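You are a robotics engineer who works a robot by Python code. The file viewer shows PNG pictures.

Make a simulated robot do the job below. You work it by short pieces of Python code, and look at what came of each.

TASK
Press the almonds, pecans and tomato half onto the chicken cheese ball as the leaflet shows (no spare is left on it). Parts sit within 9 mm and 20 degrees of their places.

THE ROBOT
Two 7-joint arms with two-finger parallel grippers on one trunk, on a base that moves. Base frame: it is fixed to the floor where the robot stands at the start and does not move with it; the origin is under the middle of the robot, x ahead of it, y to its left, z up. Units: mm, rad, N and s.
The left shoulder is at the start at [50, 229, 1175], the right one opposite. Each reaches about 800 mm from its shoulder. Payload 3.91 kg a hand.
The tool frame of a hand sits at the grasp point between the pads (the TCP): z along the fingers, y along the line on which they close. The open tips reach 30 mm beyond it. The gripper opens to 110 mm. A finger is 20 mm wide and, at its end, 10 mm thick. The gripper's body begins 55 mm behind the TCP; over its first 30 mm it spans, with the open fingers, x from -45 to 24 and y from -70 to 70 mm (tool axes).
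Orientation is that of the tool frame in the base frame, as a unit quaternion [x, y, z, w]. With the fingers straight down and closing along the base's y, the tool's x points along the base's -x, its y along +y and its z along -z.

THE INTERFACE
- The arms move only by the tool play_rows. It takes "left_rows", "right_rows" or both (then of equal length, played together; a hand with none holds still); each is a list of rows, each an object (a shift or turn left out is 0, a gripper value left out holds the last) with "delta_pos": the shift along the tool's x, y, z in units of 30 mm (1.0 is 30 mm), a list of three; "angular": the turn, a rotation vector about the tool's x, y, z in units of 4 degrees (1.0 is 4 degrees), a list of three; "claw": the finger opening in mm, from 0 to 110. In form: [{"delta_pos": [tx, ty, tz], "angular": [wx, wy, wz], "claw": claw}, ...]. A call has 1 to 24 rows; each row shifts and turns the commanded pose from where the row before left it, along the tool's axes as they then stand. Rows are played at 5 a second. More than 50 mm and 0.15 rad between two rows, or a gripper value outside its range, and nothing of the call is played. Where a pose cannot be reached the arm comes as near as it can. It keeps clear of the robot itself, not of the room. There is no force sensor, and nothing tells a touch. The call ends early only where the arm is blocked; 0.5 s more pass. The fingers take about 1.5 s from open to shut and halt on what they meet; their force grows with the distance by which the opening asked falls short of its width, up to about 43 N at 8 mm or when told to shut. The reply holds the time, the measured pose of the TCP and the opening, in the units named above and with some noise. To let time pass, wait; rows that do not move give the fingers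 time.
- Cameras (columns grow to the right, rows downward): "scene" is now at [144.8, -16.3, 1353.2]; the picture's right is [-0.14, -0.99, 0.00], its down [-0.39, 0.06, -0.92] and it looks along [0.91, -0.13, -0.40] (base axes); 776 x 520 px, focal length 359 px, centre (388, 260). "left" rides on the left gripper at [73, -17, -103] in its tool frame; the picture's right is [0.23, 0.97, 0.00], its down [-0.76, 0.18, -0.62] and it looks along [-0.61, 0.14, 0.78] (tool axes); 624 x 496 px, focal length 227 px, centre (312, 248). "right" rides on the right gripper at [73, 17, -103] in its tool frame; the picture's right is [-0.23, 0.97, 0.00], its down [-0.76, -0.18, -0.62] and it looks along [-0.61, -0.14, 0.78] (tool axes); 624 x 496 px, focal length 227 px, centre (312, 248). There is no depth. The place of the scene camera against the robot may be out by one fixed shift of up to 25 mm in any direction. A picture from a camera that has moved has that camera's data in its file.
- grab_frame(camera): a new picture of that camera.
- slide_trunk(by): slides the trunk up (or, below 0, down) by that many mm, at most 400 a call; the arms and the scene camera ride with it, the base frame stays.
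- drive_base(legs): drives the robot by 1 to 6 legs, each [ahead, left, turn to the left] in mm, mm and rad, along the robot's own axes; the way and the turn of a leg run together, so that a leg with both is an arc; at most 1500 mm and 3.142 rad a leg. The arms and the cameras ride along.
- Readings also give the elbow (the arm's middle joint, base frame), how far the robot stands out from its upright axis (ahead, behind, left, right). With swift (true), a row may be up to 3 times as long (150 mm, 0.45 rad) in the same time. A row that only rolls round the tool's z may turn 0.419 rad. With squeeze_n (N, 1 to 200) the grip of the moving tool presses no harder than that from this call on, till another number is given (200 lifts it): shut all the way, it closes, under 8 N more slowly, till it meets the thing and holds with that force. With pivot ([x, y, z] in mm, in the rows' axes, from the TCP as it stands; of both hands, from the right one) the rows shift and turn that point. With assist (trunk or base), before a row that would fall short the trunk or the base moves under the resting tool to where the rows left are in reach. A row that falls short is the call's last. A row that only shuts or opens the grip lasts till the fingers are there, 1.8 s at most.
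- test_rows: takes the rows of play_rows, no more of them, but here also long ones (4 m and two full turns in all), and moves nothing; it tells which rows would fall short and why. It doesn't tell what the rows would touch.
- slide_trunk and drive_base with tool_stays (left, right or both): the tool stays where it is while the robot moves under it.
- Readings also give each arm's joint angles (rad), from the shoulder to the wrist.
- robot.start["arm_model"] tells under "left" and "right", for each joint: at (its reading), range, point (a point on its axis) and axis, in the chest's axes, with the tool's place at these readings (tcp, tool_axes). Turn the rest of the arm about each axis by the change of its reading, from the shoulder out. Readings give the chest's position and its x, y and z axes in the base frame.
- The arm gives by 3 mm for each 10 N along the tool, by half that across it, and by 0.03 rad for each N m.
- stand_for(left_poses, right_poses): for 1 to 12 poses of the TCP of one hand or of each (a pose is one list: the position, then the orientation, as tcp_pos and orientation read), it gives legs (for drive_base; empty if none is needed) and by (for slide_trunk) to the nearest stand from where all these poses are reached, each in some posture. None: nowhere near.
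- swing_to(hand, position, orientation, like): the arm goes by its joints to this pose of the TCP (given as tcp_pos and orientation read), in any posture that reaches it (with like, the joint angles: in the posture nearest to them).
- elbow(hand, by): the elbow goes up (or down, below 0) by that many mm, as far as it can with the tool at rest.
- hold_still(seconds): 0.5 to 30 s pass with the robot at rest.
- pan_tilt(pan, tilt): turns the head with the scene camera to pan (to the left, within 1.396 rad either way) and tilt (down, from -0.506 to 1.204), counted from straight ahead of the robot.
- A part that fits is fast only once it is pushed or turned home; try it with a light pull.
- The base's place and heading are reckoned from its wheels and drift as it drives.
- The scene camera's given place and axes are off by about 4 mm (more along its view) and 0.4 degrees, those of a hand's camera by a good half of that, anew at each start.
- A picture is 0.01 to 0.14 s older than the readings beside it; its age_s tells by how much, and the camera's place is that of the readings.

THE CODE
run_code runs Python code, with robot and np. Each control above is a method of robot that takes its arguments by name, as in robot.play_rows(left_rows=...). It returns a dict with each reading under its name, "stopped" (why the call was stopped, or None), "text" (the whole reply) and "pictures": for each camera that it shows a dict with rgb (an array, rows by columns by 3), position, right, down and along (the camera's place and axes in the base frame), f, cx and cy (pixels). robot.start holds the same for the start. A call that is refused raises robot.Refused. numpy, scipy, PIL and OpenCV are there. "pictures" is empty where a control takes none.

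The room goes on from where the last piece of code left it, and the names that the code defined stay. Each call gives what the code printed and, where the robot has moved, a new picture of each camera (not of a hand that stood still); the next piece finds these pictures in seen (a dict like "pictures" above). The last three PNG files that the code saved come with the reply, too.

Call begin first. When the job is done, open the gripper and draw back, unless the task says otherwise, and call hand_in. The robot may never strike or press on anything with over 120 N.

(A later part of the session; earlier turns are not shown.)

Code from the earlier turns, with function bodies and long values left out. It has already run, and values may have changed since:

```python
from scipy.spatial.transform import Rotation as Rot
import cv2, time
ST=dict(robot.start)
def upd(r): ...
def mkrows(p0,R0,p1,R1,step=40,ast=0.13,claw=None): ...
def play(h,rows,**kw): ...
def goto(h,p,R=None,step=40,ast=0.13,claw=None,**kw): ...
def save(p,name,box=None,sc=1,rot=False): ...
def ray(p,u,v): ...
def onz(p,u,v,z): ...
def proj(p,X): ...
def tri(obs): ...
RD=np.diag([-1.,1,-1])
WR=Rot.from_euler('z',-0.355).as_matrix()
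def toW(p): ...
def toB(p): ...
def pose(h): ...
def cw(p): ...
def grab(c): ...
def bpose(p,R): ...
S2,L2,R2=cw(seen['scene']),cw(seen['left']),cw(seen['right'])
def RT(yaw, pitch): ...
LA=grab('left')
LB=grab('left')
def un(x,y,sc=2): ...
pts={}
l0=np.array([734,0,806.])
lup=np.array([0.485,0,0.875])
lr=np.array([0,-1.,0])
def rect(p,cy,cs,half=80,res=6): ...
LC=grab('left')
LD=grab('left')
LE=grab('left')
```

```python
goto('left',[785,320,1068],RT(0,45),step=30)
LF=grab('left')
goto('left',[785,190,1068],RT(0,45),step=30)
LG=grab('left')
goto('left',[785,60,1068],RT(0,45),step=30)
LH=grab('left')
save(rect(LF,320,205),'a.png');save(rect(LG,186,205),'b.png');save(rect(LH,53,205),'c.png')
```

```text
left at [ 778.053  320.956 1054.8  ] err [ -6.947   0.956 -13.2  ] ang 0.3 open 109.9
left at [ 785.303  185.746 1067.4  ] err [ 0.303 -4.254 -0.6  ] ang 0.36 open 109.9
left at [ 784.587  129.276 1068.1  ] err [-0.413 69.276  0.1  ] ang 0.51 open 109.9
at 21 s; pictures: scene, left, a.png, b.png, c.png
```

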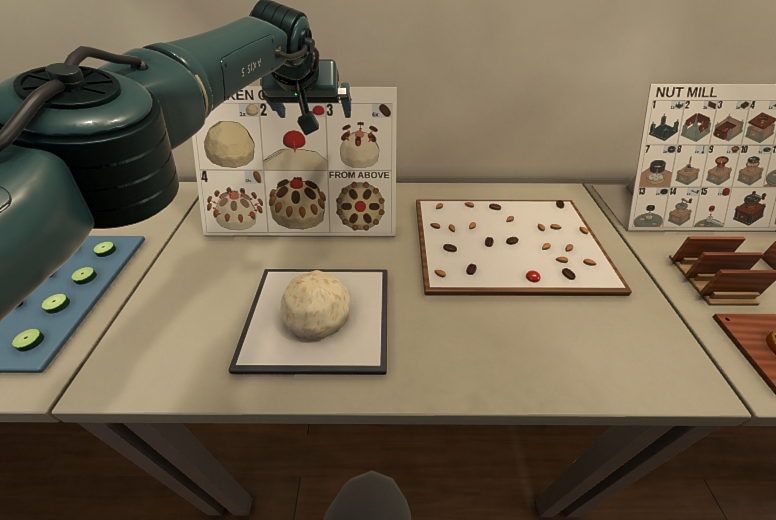

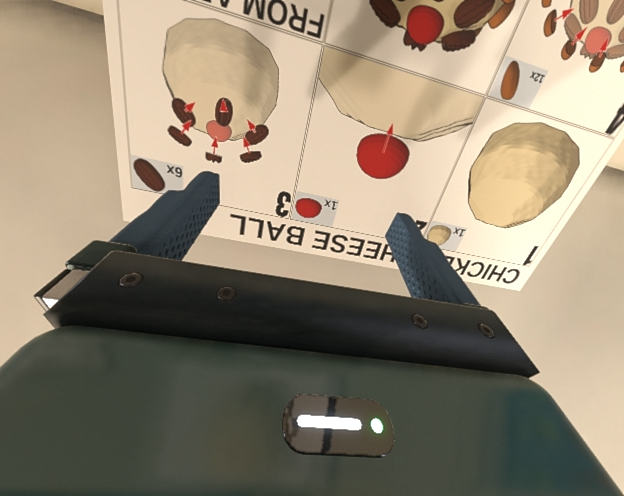

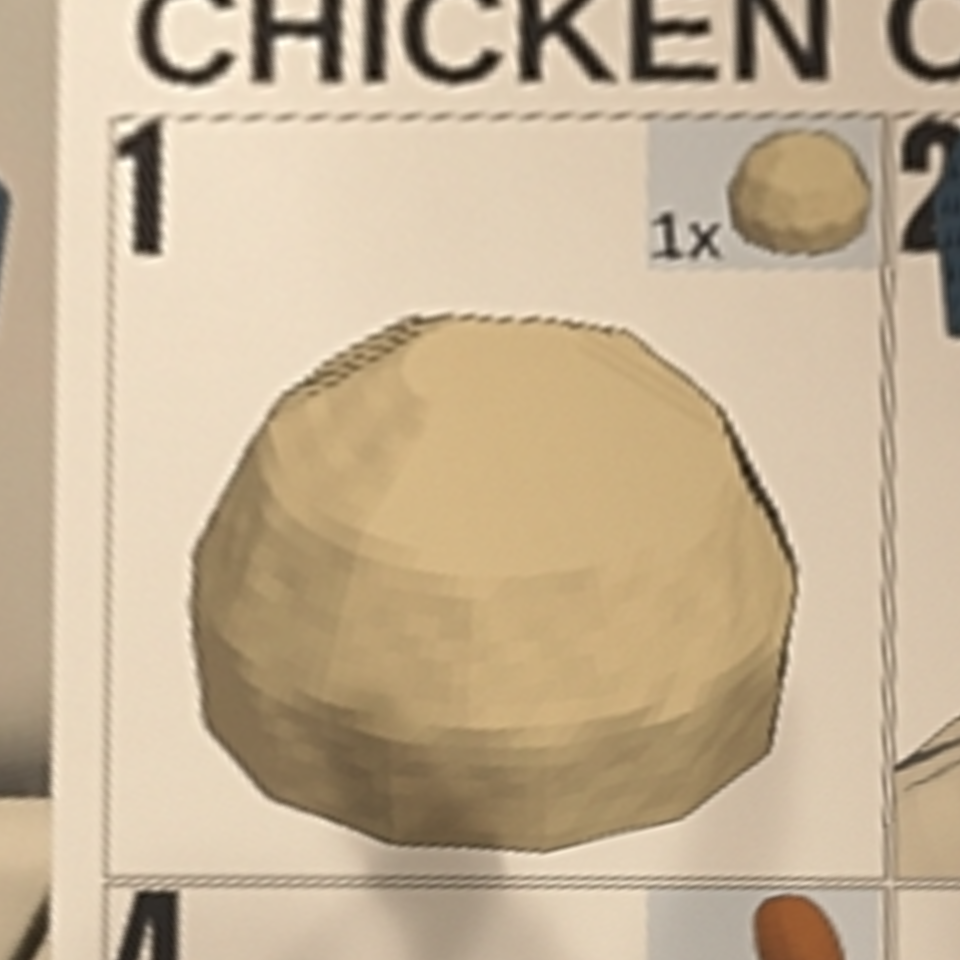

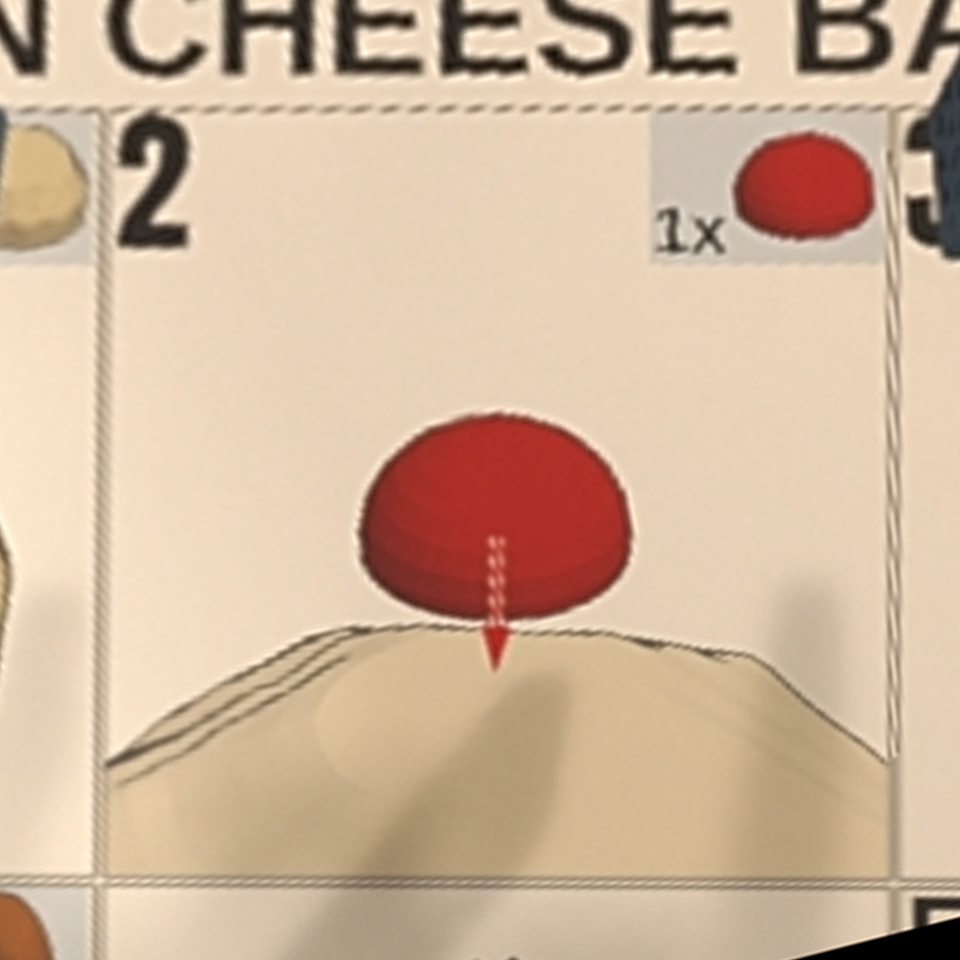

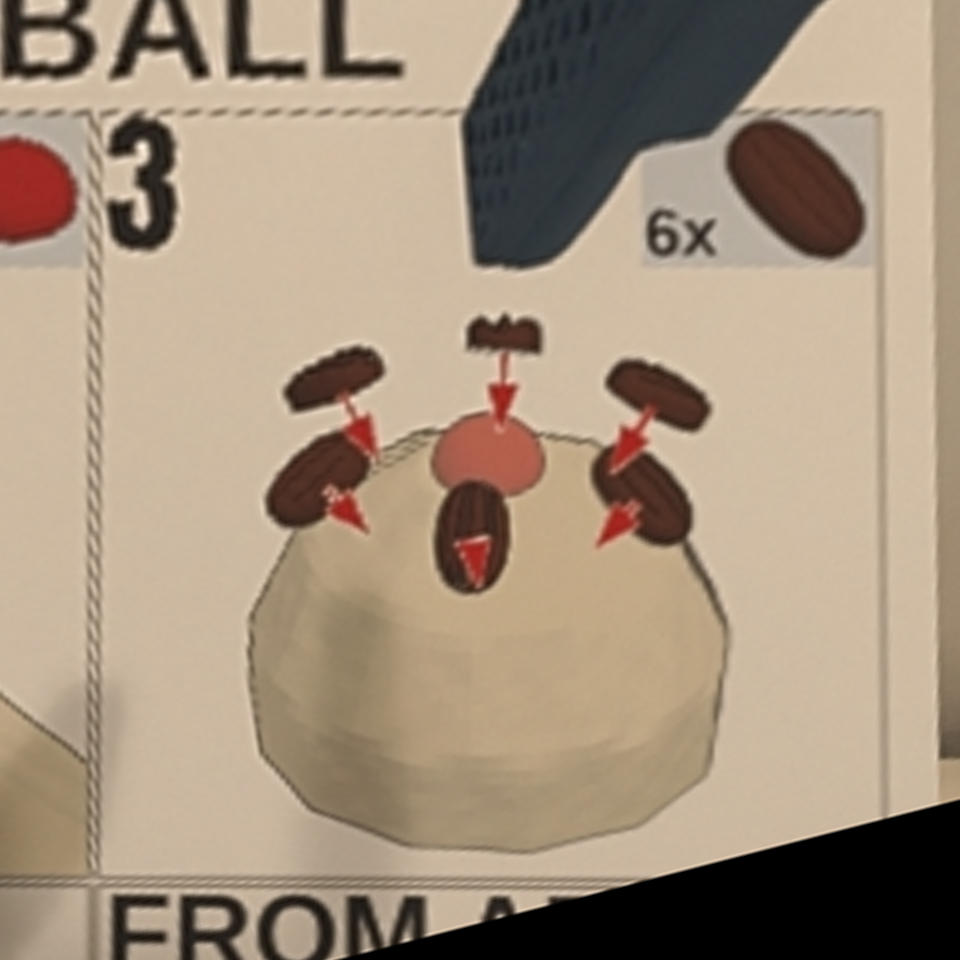

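```python
goto('left',[560,130,1060],RT(0,20),step=35)
goto('left',[520,125,1000],RT(0,0),step=25)
LI=grab('left')
save(LI,'a.png',(150,0,480,270),3.5,True)
P=[]
for i in range(6):
    upd(robot.hold_still(seconds=0.5)); P.append(np.r_[pose('left')[0],pose('right')[0]])
print(np.array(P))
```

```text
left at [ 559.568  130.967 1057.3  ] err [-0.432  0.967 -2.7  ] ang 0.62 open 109.9
left at [520.105 125.509 999.4  ] err [ 0.105  0.509 -0.6  ] ang 0.53 open 109.9
[[ 519.976  125.568  999.1    327.327 -451.155 1113.   ]
 [ 520.011  125.475  999.1    327.327 -451.155 1113.   ]
 [ 520.011  125.475  999.2    327.327 -451.155 1113.   ]
 [ 520.011  125.475  999.2    327.327 -451.155 1113.   ]
 [ 519.917  125.44   999.2    327.327 -451.155 1113.   ]
 [ 520.011  125.475  999.2    327.327 -451.155 1113.   ]]
at 27 s; pictures: scene, left, a.png
```

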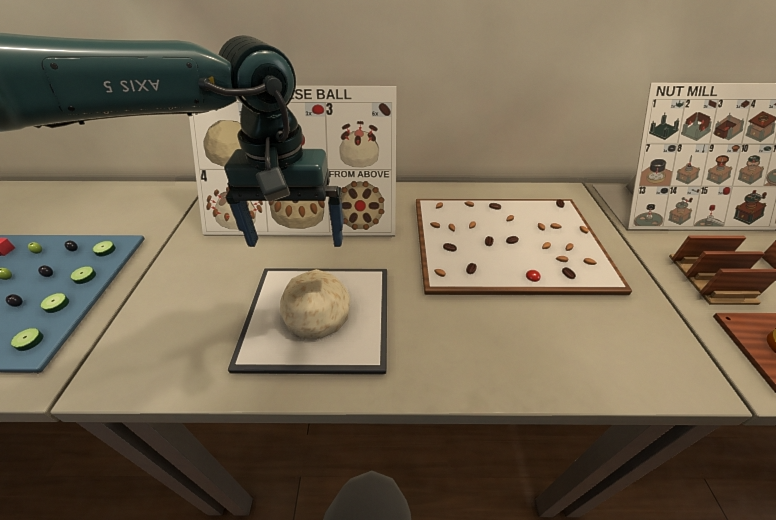

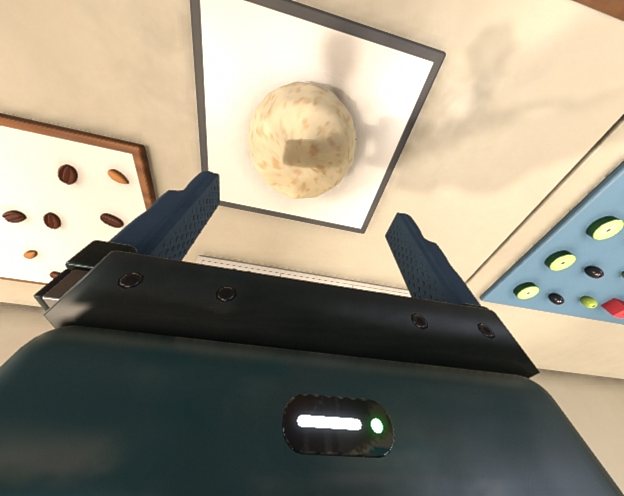

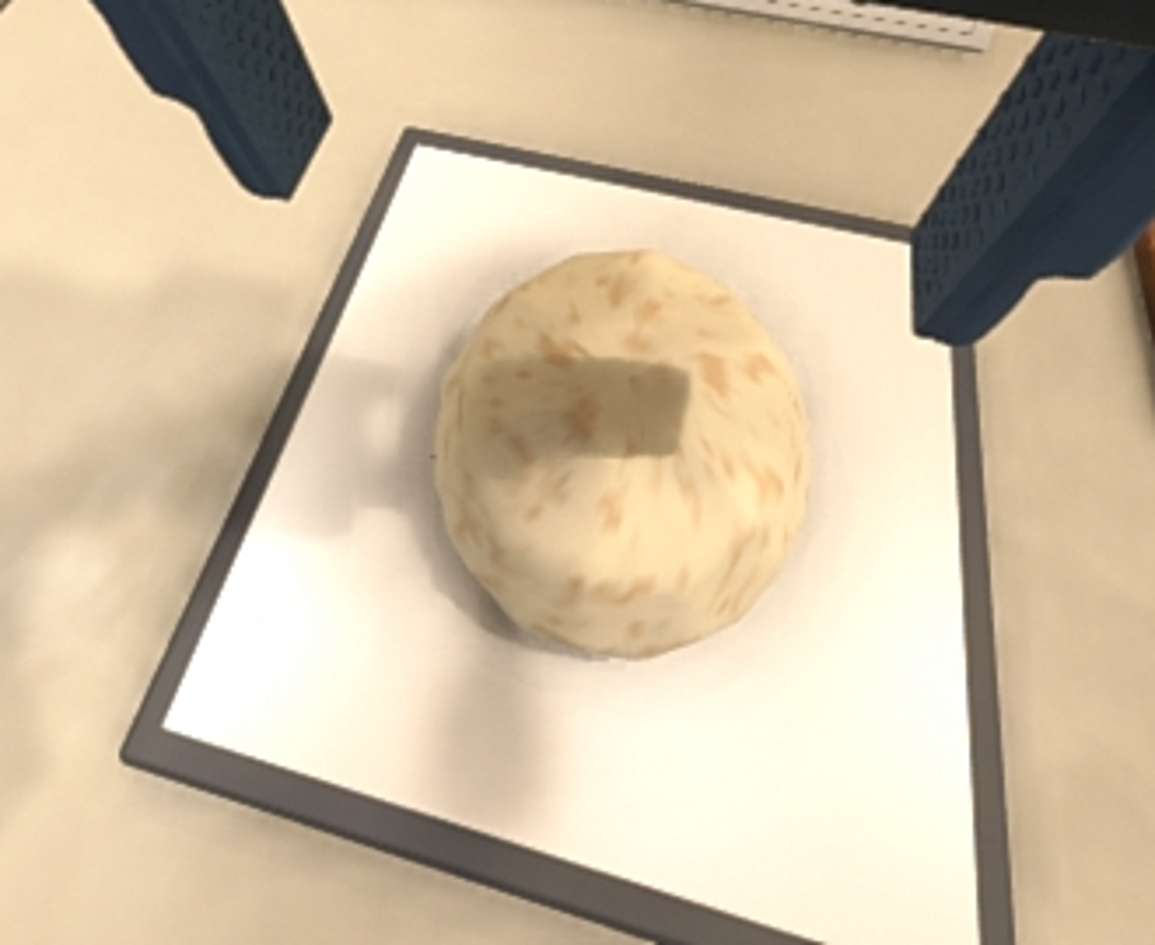

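```python
AM=robot.start['arm_model']
def _rot(ax,a):
    ax=np.array(ax)/np.linalg.norm(ax);K=np.array([[0,-ax[2],ax[1]],[ax[2],0,-ax[0]],[-ax[1],ax[0],0]])
    return np.eye(3)+np.sin(a)*K+(1-np.cos(a))*K@K
def fk(h,q,full=False):
    m=AM[h];R=np.eye(3);t=np.zeros(3);pts=[];axs=[]
    for i in range(7):
        p=np.array(m['point'][i]);pts.append(R@p+t);axs.append(R@np.array(m['axis'][i]))
        Ri=_rot(m['axis'][i],q[i]-m['at'][i]); t=t+R@(p-Ri@p); R=R@Ri
    P=R@np.array(m['tcp'])+t; RR=R@np.array(m['tool_axes']).T
    return (P,RR,np.array(pts),np.array(axs)) if full else (P,RR)
def chest():
    return toW(ST['chest position']), WR.T@np.array(ST['chest axes']).T
for h in('left','right'):
    c,Rc=chest();P,R=fk(h,ST[h+'_joint angles']);print(h,c+Rc@P,pose(h)[0],np.degrees(Rot.from_matrix((Rc@R).T@pose(h)[1]).magnitude()))
def ik(h,P,R,q0,it=60):
    q=np.array(q0,float);rg=np.array(AM[h]['range']);lo=rg[:,0]+0.06;hi=rg[:,1]-0.06
    for k in range(it):
        p,r,pts,axs=fk(h,q,True)
        e=np.r_[(P-p)/300,Rot.from_matrix(R@r.T).as_rotvec()]
        if np.linalg.norm(e)<1e-3: return q,True
        J=np.vstack([np.cross(axs,p-pts).T/300,axs.T])
        for _ in range(3):
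            dq=J.T@np.linalg.solve(J@J.T+0.003*np.eye(6),e)
            bad=((q<=lo+1e-6)&(dq<0))|((q>=hi-1e-6)&(dq>0))
            if not bad.any():break
            J=J.copy();J[:,bad]=0
        dq*=min(1,0.4/max(1e-9,np.abs(dq).max()))
        q=np.clip(q+dq,lo,hi)
    return q,False
# rough nut map from scene picture
SH=np.array([14,11,0])
nutpx={'T':(533,276),'P':[(450,248),(488,242),(512,240),(471,270),(568,274),(495,207),(560,204)],'A':[(439,273),(436,226),(451,229),(471,226),(510,218),(439,206),(468,205),(542,228),(556,226),(584,230),(546,247),(569,247),(561,259),(589,262)]}
for k in 'PA': print(k,[tuple((onz(S2,u,v,817)-SH)[:2].round()) for u,v in nutpx[k]])
print(onz(S2,533,276,818)-SH)
save(S2,'a.png',(410,190,640,300),5)
print(robot.test_rows(right_rows=[{'delta_pos':[-8,12,3]}])['text'])
```

```text
left [520.641 127.103 999.891] [520.011 125.475 999.2  ] 0.23496445891209122
right [ 328.333 -450.046 1112.846] [ 327.327 -451.155 1113.   ] 0.1038641862044851
P [(np.float64(692.0), np.float64(-143.0)), (np.float64(711.0), np.float64(-228.0)), (np.float64(718.0), np.float64(-281.0)), (np.float64(625.0), np.float64(-176.0)), (np.float64(614.0), np.float64(-365.0)), (np.float64(843.0), np.float64(-272.0)), (np.float64(856.0), np.float64(-434.0))]
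A [(np.float64(617.0), np.float64(-112.0)), (np.float64(768.0), np.float64(-121.0)), (np.float64(757.0), np.float64(-154.0)), (np.float64(768.0), np.float64(-201.0)), (np.float64(799.0), np.float64(-297.0)), (np.float64(848.0), np.float64(-136.0)), (np.float64(852.0), np.float64(-207.0)), (np.float64(761.0), np.float64(-360.0)), (np.float64(768.0), np.float64(-394.0)), (np.float64(753.0), np.float64(-452.0)), (np.float64(695.0), np.float64(-348.0)), (np.float64(695.0), np.float64(-397.0)), (np.float64(657.0), np.float64(-367.0)), (np.float64(648.0), np.float64(-420.0))]
[ 607.358 -294.064  818.   ]
every row is in reach
at 27 s; pictures: scene, a.png
```

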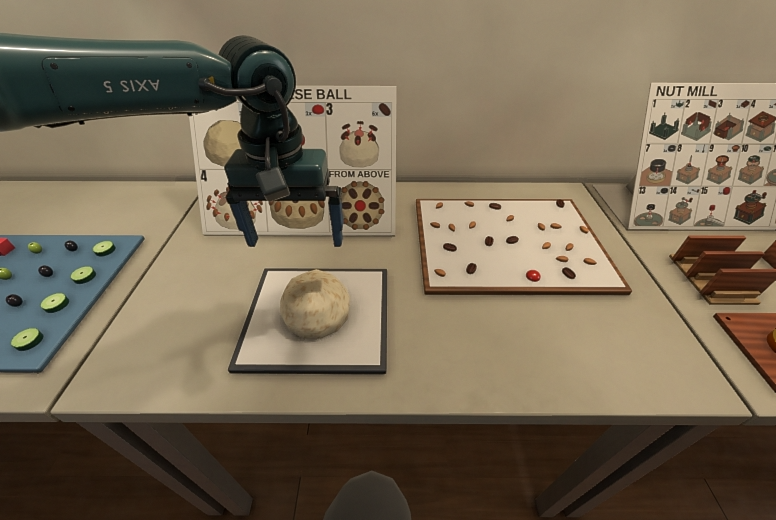

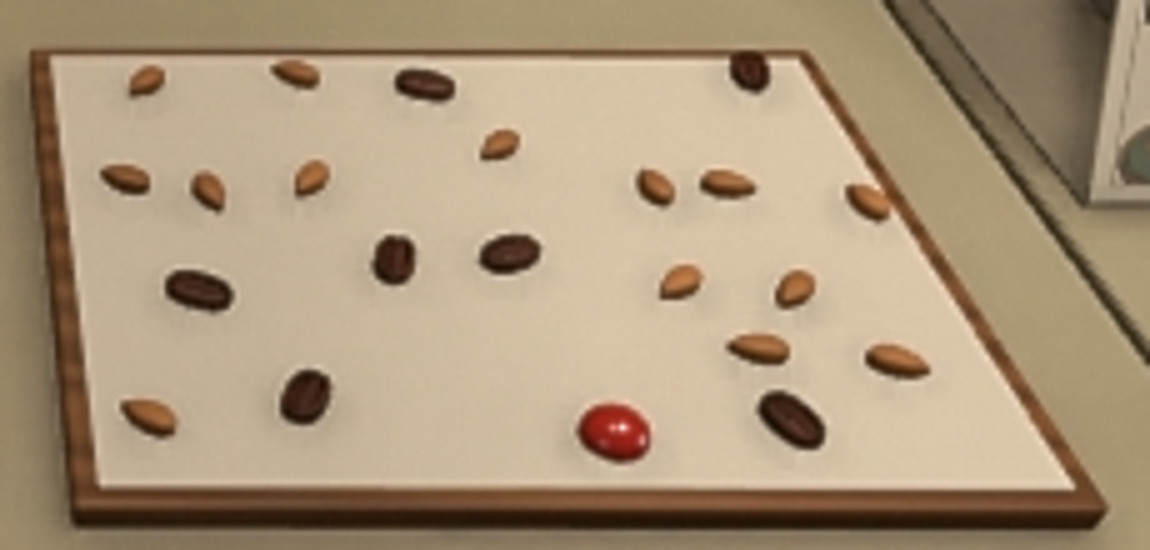

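```python
goto('left',[430,300,1060],RT(0,0))
goto('left',[430,300,1060],RT(110,0))
goto('left',[400,330,1040],RT(215,25))
LJ=grab('left');save(LJ,'a.png',None,2,True)
print(ST['left_joint angles'])
```

```text
left at [ 430.265  299.96  1060.2  ] err [ 0.265 -0.04   0.2  ] ang 0.13 open 109.9
left at [ 429.213  300.209 1061.1  ] err [-0.787  0.209  1.1  ] ang 0.48 open 109.9
left at [ 400.169  329.65  1039.7  ] err [ 0.169 -0.35  -0.3  ] ang 0.1 open 109.9
[2.068, 1.093, -2.126, 1.649, -0.97, 1.658, 1.084]
at 36 s; pictures: scene, left, a.png
```

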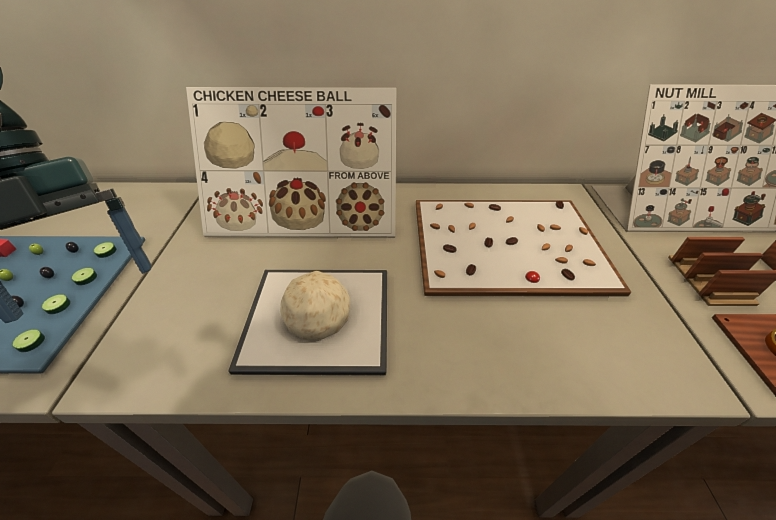

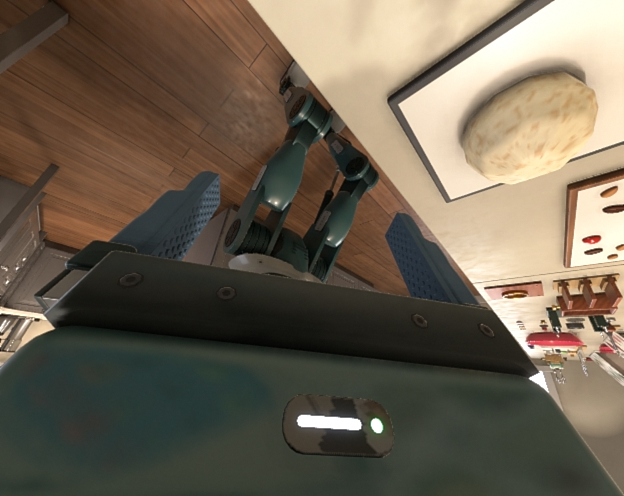

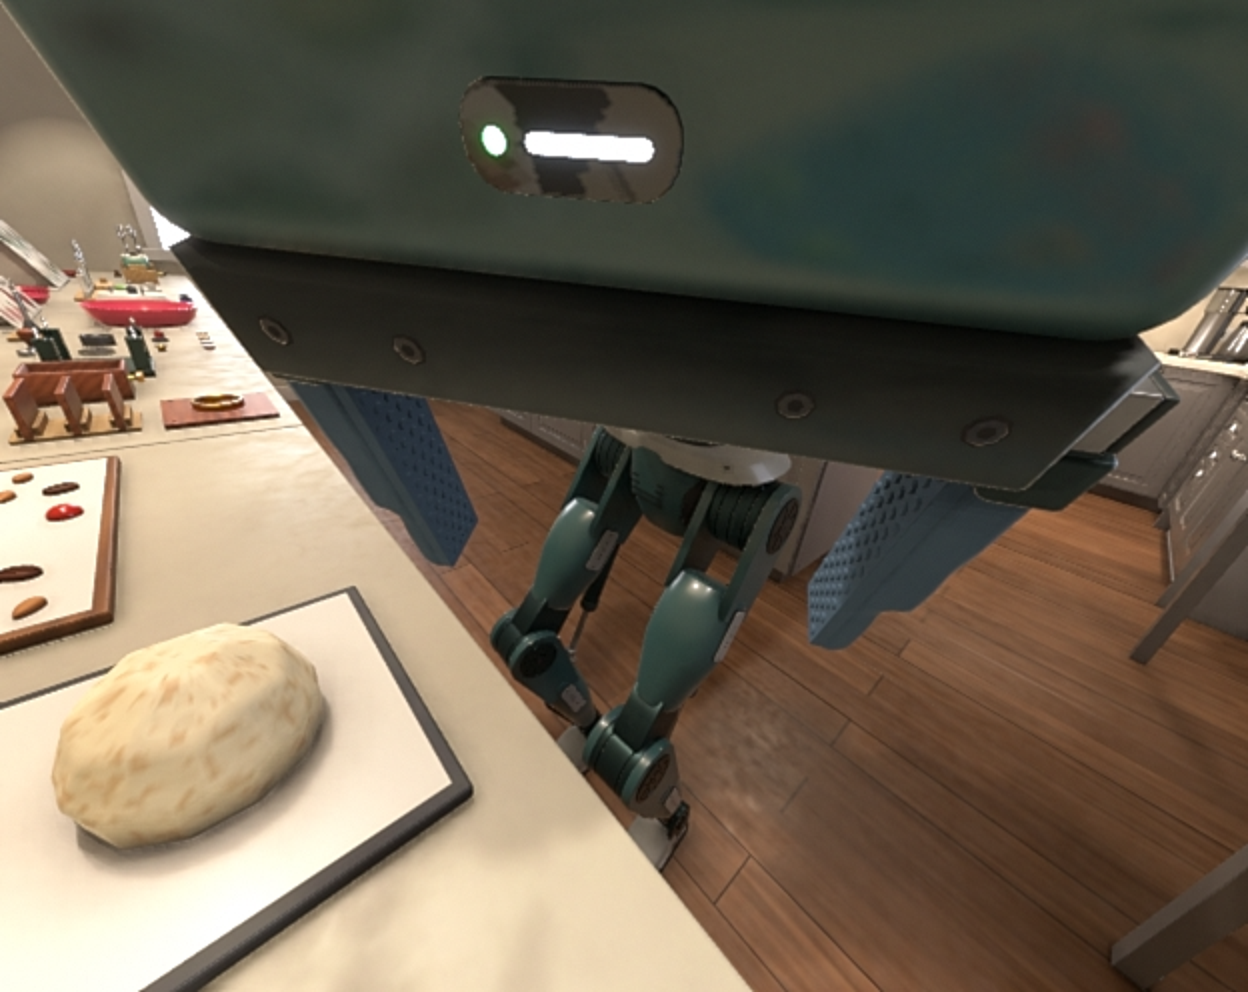

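```python
goto('left',[330,300,1040],RT(225,55))
LK=grab('left');save(LK,'a.png',None,2,True)
print(LK['position'])
```

```text
left at [ 330.197  300.618 1040.4  ] err [0.197 0.618 0.4  ] ang 0.35 open 109.9
[ 407.772  399.764 1040.1  ]
at 37 s; pictures: scene, left, a.png
```

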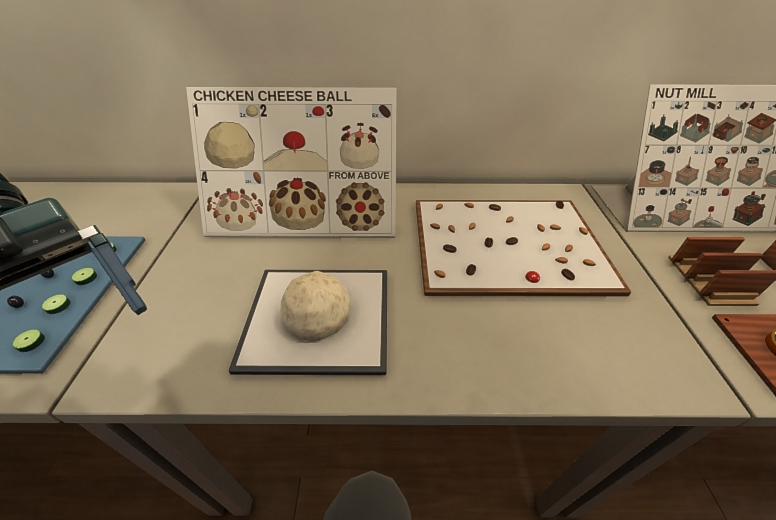

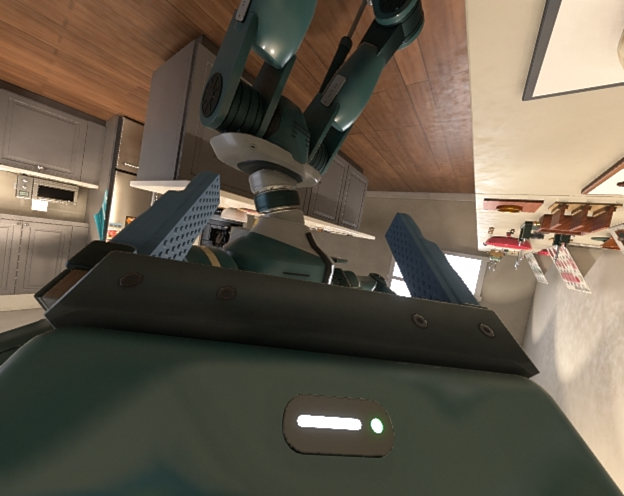

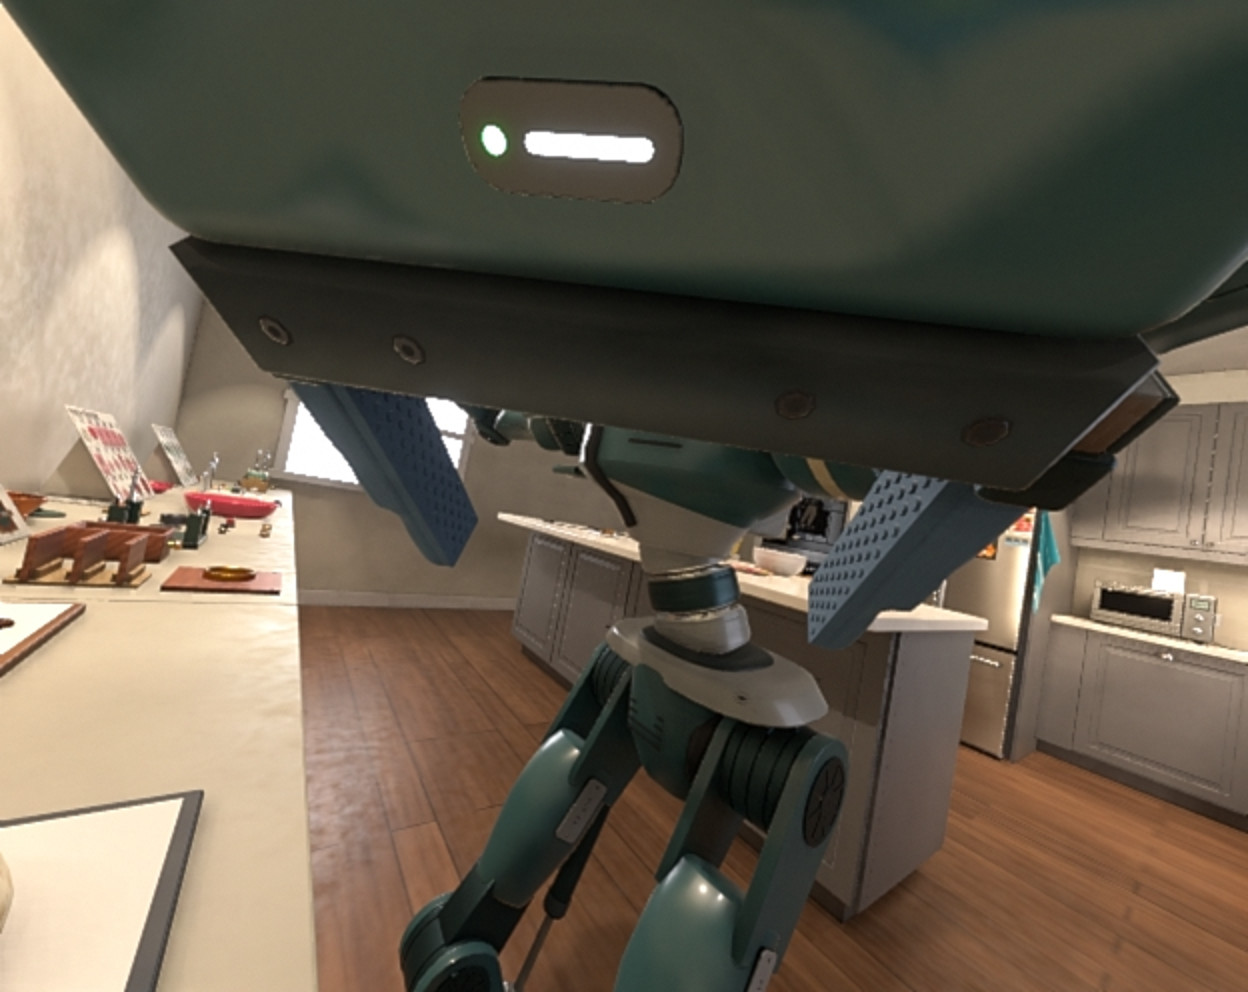

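```python
def ony(p,u,v,y):
    o,d=ray(p,u,v); return o+d*(y-o[1])/d[1]
for n,a,y in [('chest',(583,460),0),('chest low',(628,522),0),('waist',(648,590),0),('pelvis',(632,700),0),('thighR',(545,745),-110),('thighL',(660,890),110),('kneeR',(402,945),-110)]:
    print(n,ony(LK,*un(*a),y))
goto('left',[330,400,1100],RT(110,0))
goto('left',[330,400,1100],RT(0,0))
r=upd(robot.drive_base(legs=[[150,40,0]]))
print(r['text'])
```

```text
chest [ 165.203    0.    1089.444]
chest low [  92.492    0.    1034.882]
waist [ 44.544   0.    960.46 ]
pelvis [ 38.33    0.    830.973]
thighR [  73.882 -110.     728.236]
thighL [ 62.332 110.    704.304]
kneeR [ 210.028 -110.     530.083]
left at [ 329.039  400.12  1098.3  ] err [-0.961  0.12  -1.7  ] ang 0.27 open 109.9
left at [ 331.634  399.162 1101.   ] err [ 1.634 -0.838  1.   ] ang 0.22 open 109.9
time_s: 46.0
left_tcp_pos: [865.6, 308.0, 1101.6]
left_orientation: [0.175, 0.985, -0.001, 0.0]
left_opening: 109.9
left_joint angles: [2.016, 1.515, -1.635, 2.056, -1.361, 1.895, -2.564]
left_elbow: [679.3, 521.5, 1189.6]
right_tcp_pos: [565.4, -490.4, 1110.9]
right_orientation: [0.176, 0.984, 0.0, 0.0]
right_opening: 110.0
right_joint angles: [0.819, 1.59, -0.407, 1.941, -1.4, 1.948, -2.751]
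right_elbow: [287.7, -478.8, 1189.8]
trunk travel left (down, up): [-397.0, 106.0]
robot x, y, heading: [417.2, 47.3, -0.351]
stands out: [380.0, 295.0, 598.0, 597.0]
chest position: [415.6, 48.8, 1176.8]
chest axes: [[0.9376, -0.3476, -0.0002], [0.3476, 0.9376, -0.0001], [0.0002, 0.0, 1.0]]
head pan, tilt: [0.0, 0.749]
at 46 s; pictures: scene, right, left
```

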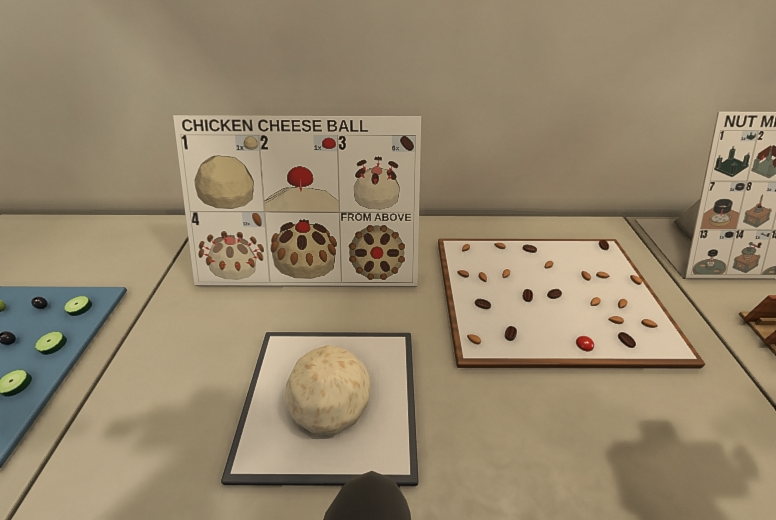

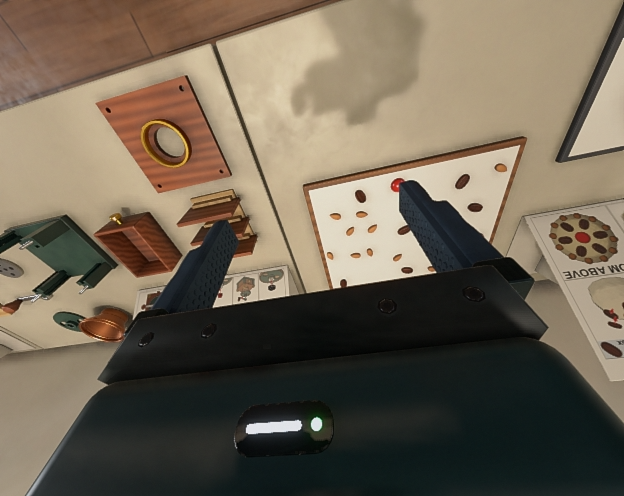

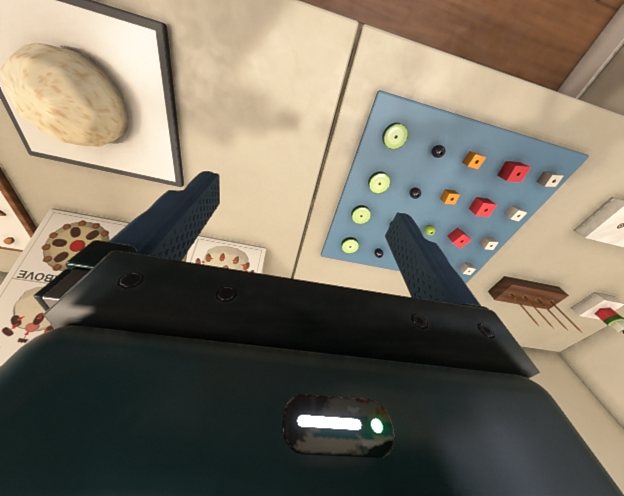

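```python
YAW={'left':0.0,'right':0.0}
def yp(h):
    p,R=pose(h); y=R[:,1]; yaw=np.degrees(np.arctan2(-y[0],y[1])); yaw+=360*np.round((YAW[h]-yaw)/360)
    f=np.array([np.cos(np.radians(yaw)),np.sin(np.radians(yaw)),0]); return yaw,np.degrees(np.arctan2(R[:,2]@f,-R[2,2]))
def pathrows(p0,R0,poses):
    rows=[]
    for p,R in poses:
        rows.append({'delta_pos':list(map(float,R0.T@(p-p0)/30)),'angular':list(map(float,np.degrees(Rot.from_matrix(R0.T@R).as_rotvec())/4))}); p0,R0=p,R
    return rows
def mvrows(h,p,yaw,pitch,step=35,ast=7.5):
    p0,R0=pose(h);y0,t0=yp(h);p=np.array(p,float)
    n=int(max(1,np.ceil(np.linalg.norm(p-p0)/step),np.ceil(np.hypot(yaw-y0,pitch-t0)/ast)))
    return pathrows(p0,R0,[(p0+(p-p0)*s,RT(y0+(yaw-y0)*s,t0+(pitch-t0)*s)) for s in np.arange(1,n+1)/n])
def mv(h,p,yaw,pitch,step=35,ast=7.5,claw=None,quiet=False,**kw):
    rows=mvrows(h,p,yaw,pitch,step,ast)
    if claw is not None: rows[0]['claw']=float(claw)
    r=play(h,rows,**kw); YAW[h]=yaw
    p2,R2=pose(h); e=p2-np.array(p); a=np.degrees(Rot.from_matrix(RT(yaw,pitch).T@R2).magnitude())
    if not quiet or np.linalg.norm(e)>4 or a>2: print(h,'at',p2.round(1),'err',e.round(1),'ang',round(a,2),'open',ST[h+'_opening'],'q',np.round(ST[h+'_joint angles'],2),'cz',ST['chest position'][2])
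    if np.linalg.norm(e)>10 or a>5: print(r['text']); raise RuntimeError('fell short')
    return r
mv('right',[650,-280,960],0,0)
for d in [0,0,0,1,1,1,1,-1,-1,-1,-1,0,0]:
    upd(robot.play_rows(right_rows=[{'delta_pos':[0,0,d/30]}])); print(d,pose('right')[0],np.round(yp('right'),2),ST['time_s'],toW(ST['chest position']))
```

```text
right at [ 649.8 -279.7  961.1] err [-0.2  0.3  1.1] ang 0.24 open 110.0 q [ 1.12  0.88 -1.    1.55 -1.86  1.78 -2.58] cz 1178.3
0 [ 650.074 -279.466  961.3  ] [-0.05  0.02] 48.3 [ 148.406   39.551 1178.3  ]
0 [ 650.074 -279.466  961.4  ] [-0.05  0.02] 48.6 [ 148.406   39.551 1178.3  ]
0 [ 649.887 -279.536  961.3  ] [-0.05  0.02] 48.9 [ 148.312   39.516 1178.3  ]
1 [ 650.355 -279.362  958.7  ] [-0.05  0.02] 49.4 [ 148.312   39.516 1178.3  ]
1 [ 651.22  -279.681  960.   ] [-0.05  0.02] 49.9 [ 148.312   39.516 1178.3  ]
1 [ 651.29  -279.869  957.6  ] [-0.05  0.02] 50.4 [ 148.312   39.516 1178.3  ]
1 [ 651.335 -280.279  957.4  ] [-0.05  0.02] 50.9 [ 148.312   39.516 1178.3  ]
-1 [ 652.373 -278.187  957.8  ] [-0.05  0.02] 51.3 [ 148.312   39.516 1178.3  ]
-1 [ 651.949 -278.771  959.8  ] [-0.05  0.02] 51.7 [ 148.312   39.516 1178.3  ]
-1 [ 650.56 -277.9   960.2 ] [-0.05  0.02] 52.2 [ 148.312   39.516 1178.3  ]
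-1 [ 650.008 -278.424  960.7  ] [-0.05  0.02] 52.7 [ 148.312   39.516 1178.3  ]
0 [ 650.008 -278.424  960.8  ] [-0.05  0.02] 53.0 [ 148.312   39.516 1178.3  ]
0 [ 650.008 -278.424  960.8  ] [-0.05  0.02] 53.3 [ 148.312   39.516 1178.3  ]
at 53 s; pictures: scene, right
```

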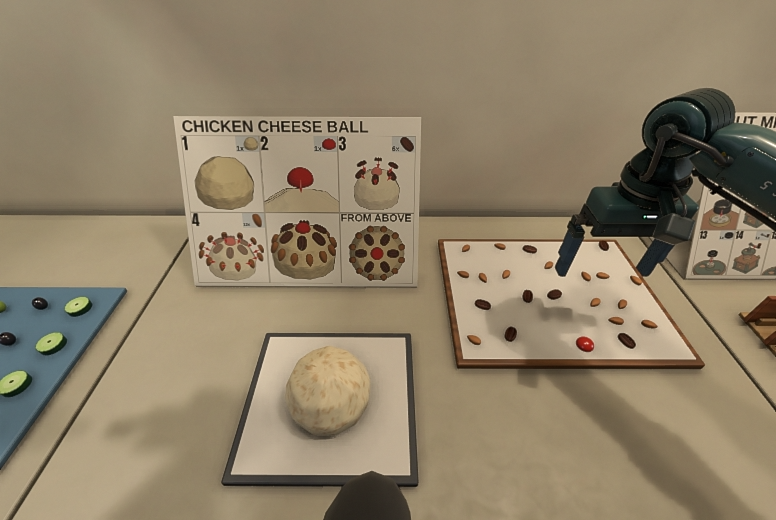

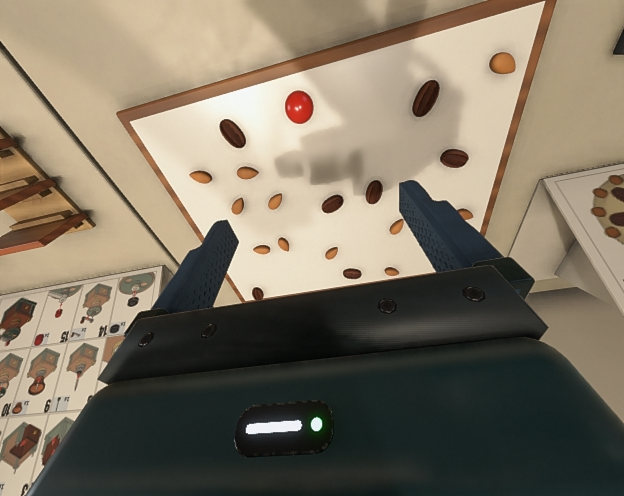

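```python
def fkw(h):
    c,Rc=chest();P,R=fk(h,ST[h+'_joint angles']);return c+Rc@P,Rc@R
def tomc(p):
    im=p['rgb'].astype(float); w=np.clip((im[...,0]-1.0*im[...,1]-60)/60,0,1)*(im[...,0]>2.2*im[...,1]); w[150:]=0; w[:,:260]=0;w[:,340:]=0
    n,lab,st,ce=cv2.connectedComponentsWithStats((w>0.3).astype(np.uint8)); k=1+np.argmax(st[1:,4]); m=cv2.dilate((lab==k).astype(np.uint8),np.ones((3,3)))
    w=w*m; ys,xs=np.mgrid[:496,:624]; return np.array([(w*xs).sum(),(w*ys).sum()])/w.sum()
cum=0
for d in [1,1,1,1,-1,-1,-1,-1,5,-5,20,-20]:
    upd(robot.play_rows(right_rows=[{'delta_pos':[0,d/30,0]}]));cum+=d
    p=grab('right')
    print(cum,pose('right')[0].round(1),fkw('right')[0].round(1),(p['position']-pose('right')[0]).round(1),tomc(p).round(2))
```

```text
1 [ 650.4 -278.   961.4] [ 651.  -276.6  961.4] [-72.5  17.9 104. ] [297.69 107.33]
2 [ 651.3 -277.   960.6] [ 651.2 -275.7  961.5] [-73.   18.3 102.8] [296.68 107.63]
3 [ 649.8 -276.2  960.6] [ 651.4 -274.7  962.2] [-73.   17.8 103.5] [295.58 108.03]
4 [ 651.3 -274.7  961.5] [ 651.4 -274.7  962.2] [-74.5  17.3 102. ] [294.55 108.27]
3 [ 650.4 -276.7  962.3] [ 651.4 -274.7  962.2] [-72.   19.  100.3] [295.5  108.06]
2 [ 651.1 -276.7  961.2] [ 651.6 -275.8  962.1] [-74.4  17.3 101.8] [296.52 107.83]
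1 [ 650.5 -277.5  961.3] [ 650.9 -276.5  961.5] [-73.   17.2 102.6] [297.59 107.45]
0 [ 650.2 -279.9  961.8] [ 651.2 -277.5  961.5] [-73.3  19.2 103.3] [298.66 107.19]
5 [ 651.1 -274.5  961.8] [ 651.5 -274.7  962.2] [-71.7  17.3 103.2] [294.54 108.33]
0 [ 650.7 -278.6  959.8] [ 651.3 -278.5  962.2] [-73.3  16.9 105. ] [298.85 107.19]
20 [ 650.8 -259.3  962. ] [ 650.9 -258.9  962.5] [-74.7  18.  103.1] [278.09 112.78]
0 [ 650.4 -279.4  961.6] [ 650.7 -278.3  962.1] [-72.7  16.8 102.4] [299.53 107.49]
at 59 s; pictures: scene
```

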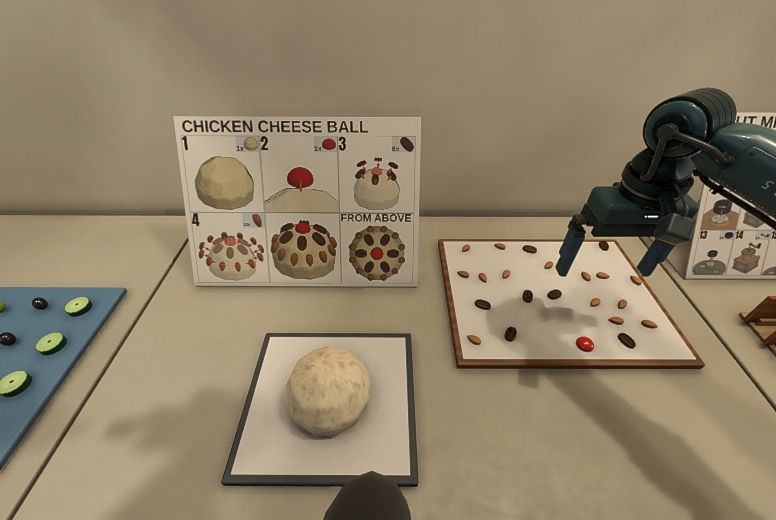

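```python
EST={}
def mpose(h): return toW(ST[h+'_tcp_pos']), WR.T@Rot.from_quat(ST[h+'_orientation']).as_matrix()
def pose(h): return EST[h] if h in EST else mpose(h)
EST['right']=(np.array([650.6,-278.9,961.3]),mpose('right')[1])
def fuse(h,p,R,g=0.3):
    pm,Rm=mpose(h); rv=Rot.from_matrix(R.T@Rm).as_rotvec()
    if np.linalg.norm(pm-p)>4 or np.linalg.norm(rv)>0.03: EST[h]=(pm,Rm)
    else: EST[h]=(p+g*(pm-p),R@Rot.from_rotvec(g*rv).as_matrix())
def mv(h,p,yaw,pitch,step=35,ast=7.5,claw=None,quiet=False,g=0.3,settle=1,**kw):
    rows=mvrows(h,p,yaw,pitch,step,ast)+[{} if False else {'delta_pos':[0,0,0]} for _ in range(settle)]
    if claw is not None: rows[0]['claw']=float(claw)
    r=play(h,rows,**kw); YAW[h]=yaw
    p=np.array(p,float);p2,R2=mpose(h); e=p2-p; a=np.degrees(Rot.from_matrix(RT(yaw,pitch).T@R2).magnitude())
    fuse(h,p,RT(yaw,pitch),g)
    if not quiet or np.linalg.norm(e)>4 or a>2: print(h,'at',p2.round(1),'err',e.round(1),'ang',round(a,2),'open',ST[h+'_opening'],'q',np.round(ST[h+'_joint angles'],2),'cz',ST['chest position'][2])
    if np.linalg.norm(e)>10 or a>5: print(r['text']); raise RuntimeError('fell short')
    return r
def grab(c):
    r=robot.grab_frame(camera=c); q=cw(r['pictures'][c])
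    if c!='scene': q['tcp']=pose(c); q['mtcp']=mpose(c); q['fk']=fkw(c); q['h']=c; q['open']=ST[c+'_opening']
    return q
CAL=[]
for p,yaw,pit in [([700,-280,950],0,0),([720,-200,900],0,20),([720,-340,900],0,20),([690,-280,920],-45,0),([690,-280,900],-90,15),([690,-280,950],-90,-10),([680,-280,920],-135,0),([680,-280,920],-180,0),([660,-280,900],-180,-15),([680,-280,920],-225,0),([680,-280,900],-270,15),([680,-280,940],-270,-10)]:
    mv('right',p,yaw,pit); CAL.append(grab('right'))
def sheet(ims,name,cols=3,sc=1):
    ims=[i['rgb'] if isinstance(i,dict) else i for i in ims];h,w=ims[0].shape[:2];rows=(len(ims)+cols-1)//cols
    A=np.zeros((rows*h,cols*w,3),np.uint8)
    for k,i in enumerate(ims):A[k//cols*h:(k//cols+1)*h,k%cols*w:(k%cols+1)*w]=i
    save(A,name,None,sc)
sheet([c['rgb'][:320] for c in CAL],'a.png')
```

```text
right at [ 699.5 -280.5  949.8] err [-0.5 -0.5 -0.2] ang 0.17 open 110.0 q [ 1.19  0.75 -1.04  1.29 -1.92  1.74 -2.7 ] cz 1178.3
right at [ 720.5 -200.4  901.5] err [ 0.5 -0.4  1.5] ang 0.3 open 110.0 q [ 1.04  0.71 -1.09  1.53 -2.19  1.39 -2.43] cz 1178.3
right at [ 718.1 -341.   898.6] err [-1.9 -1.  -1.4] ang 0.3 open 110.0 q [ 1.    0.95 -1.03  1.41 -2.02  1.25 -2.75] cz 1178.3
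right at [ 689.6 -278.9  919. ] err [-0.4  1.1 -1. ] ang 0.16 open 110.0 q [ 1.09  0.76 -0.98  1.33 -1.97  1.71 -1.91] cz 1175.6
right at [ 690.4 -279.3  901. ] err [0.4 0.7 1. ] ang 0.26 open 110.0 q [ 1.07  0.67 -1.03  1.35 -2.23  1.8  -1.06] cz 1175.6
right at [ 689.2 -278.5  949.9] err [-0.8  1.5 -0.1] ang 0.28 open 110.0 q [ 1.02  0.75 -0.76  1.31 -1.9   1.77 -1.2 ] cz 1178.7
right at [ 681.  -279.8  919. ] err [ 1.   0.2 -1. ] ang 0.24 open 110.0 q [ 0.96  0.73 -0.79  1.39 -2.08  1.8  -0.36] cz 1178.7
right at [ 681.3 -279.9  919.3] err [ 1.3  0.1 -0.7] ang 0.32 open 110.0 q [ 0.94  0.7  -0.74  1.39 -2.12  1.82  0.4 ] cz 1176.4
right at [ 659.5 -280.   901. ] err [-0.5 -0.   1. ] ang 0.23 open 110.0 q [ 0.72  0.86 -0.68  1.7  -2.2   1.57  0.53] cz 1176.4
right at [ 678.7 -281.   920. ] err [-1.3 -1.   0. ] ang 0.15 open 110.0 q [ 0.94  0.71 -0.74  1.39 -2.12  1.83  1.19] cz 1176.0
right at [ 680.  -281.2  899.7] err [ 0.  -1.2 -0.3] ang 0.24 open 110.0 q [ 0.85  0.72 -0.61  1.3  -1.95  1.72  1.87] cz 1176.5
right at [ 680.7 -280.6  940.5] err [ 0.7 -0.6  0.5] ang 0.08 open 110.0 q [ 1.05  0.71 -0.9   1.42 -2.17  1.89  2.06] cz 1178.2
at 79 s; pictures: scene, right, a.png
```

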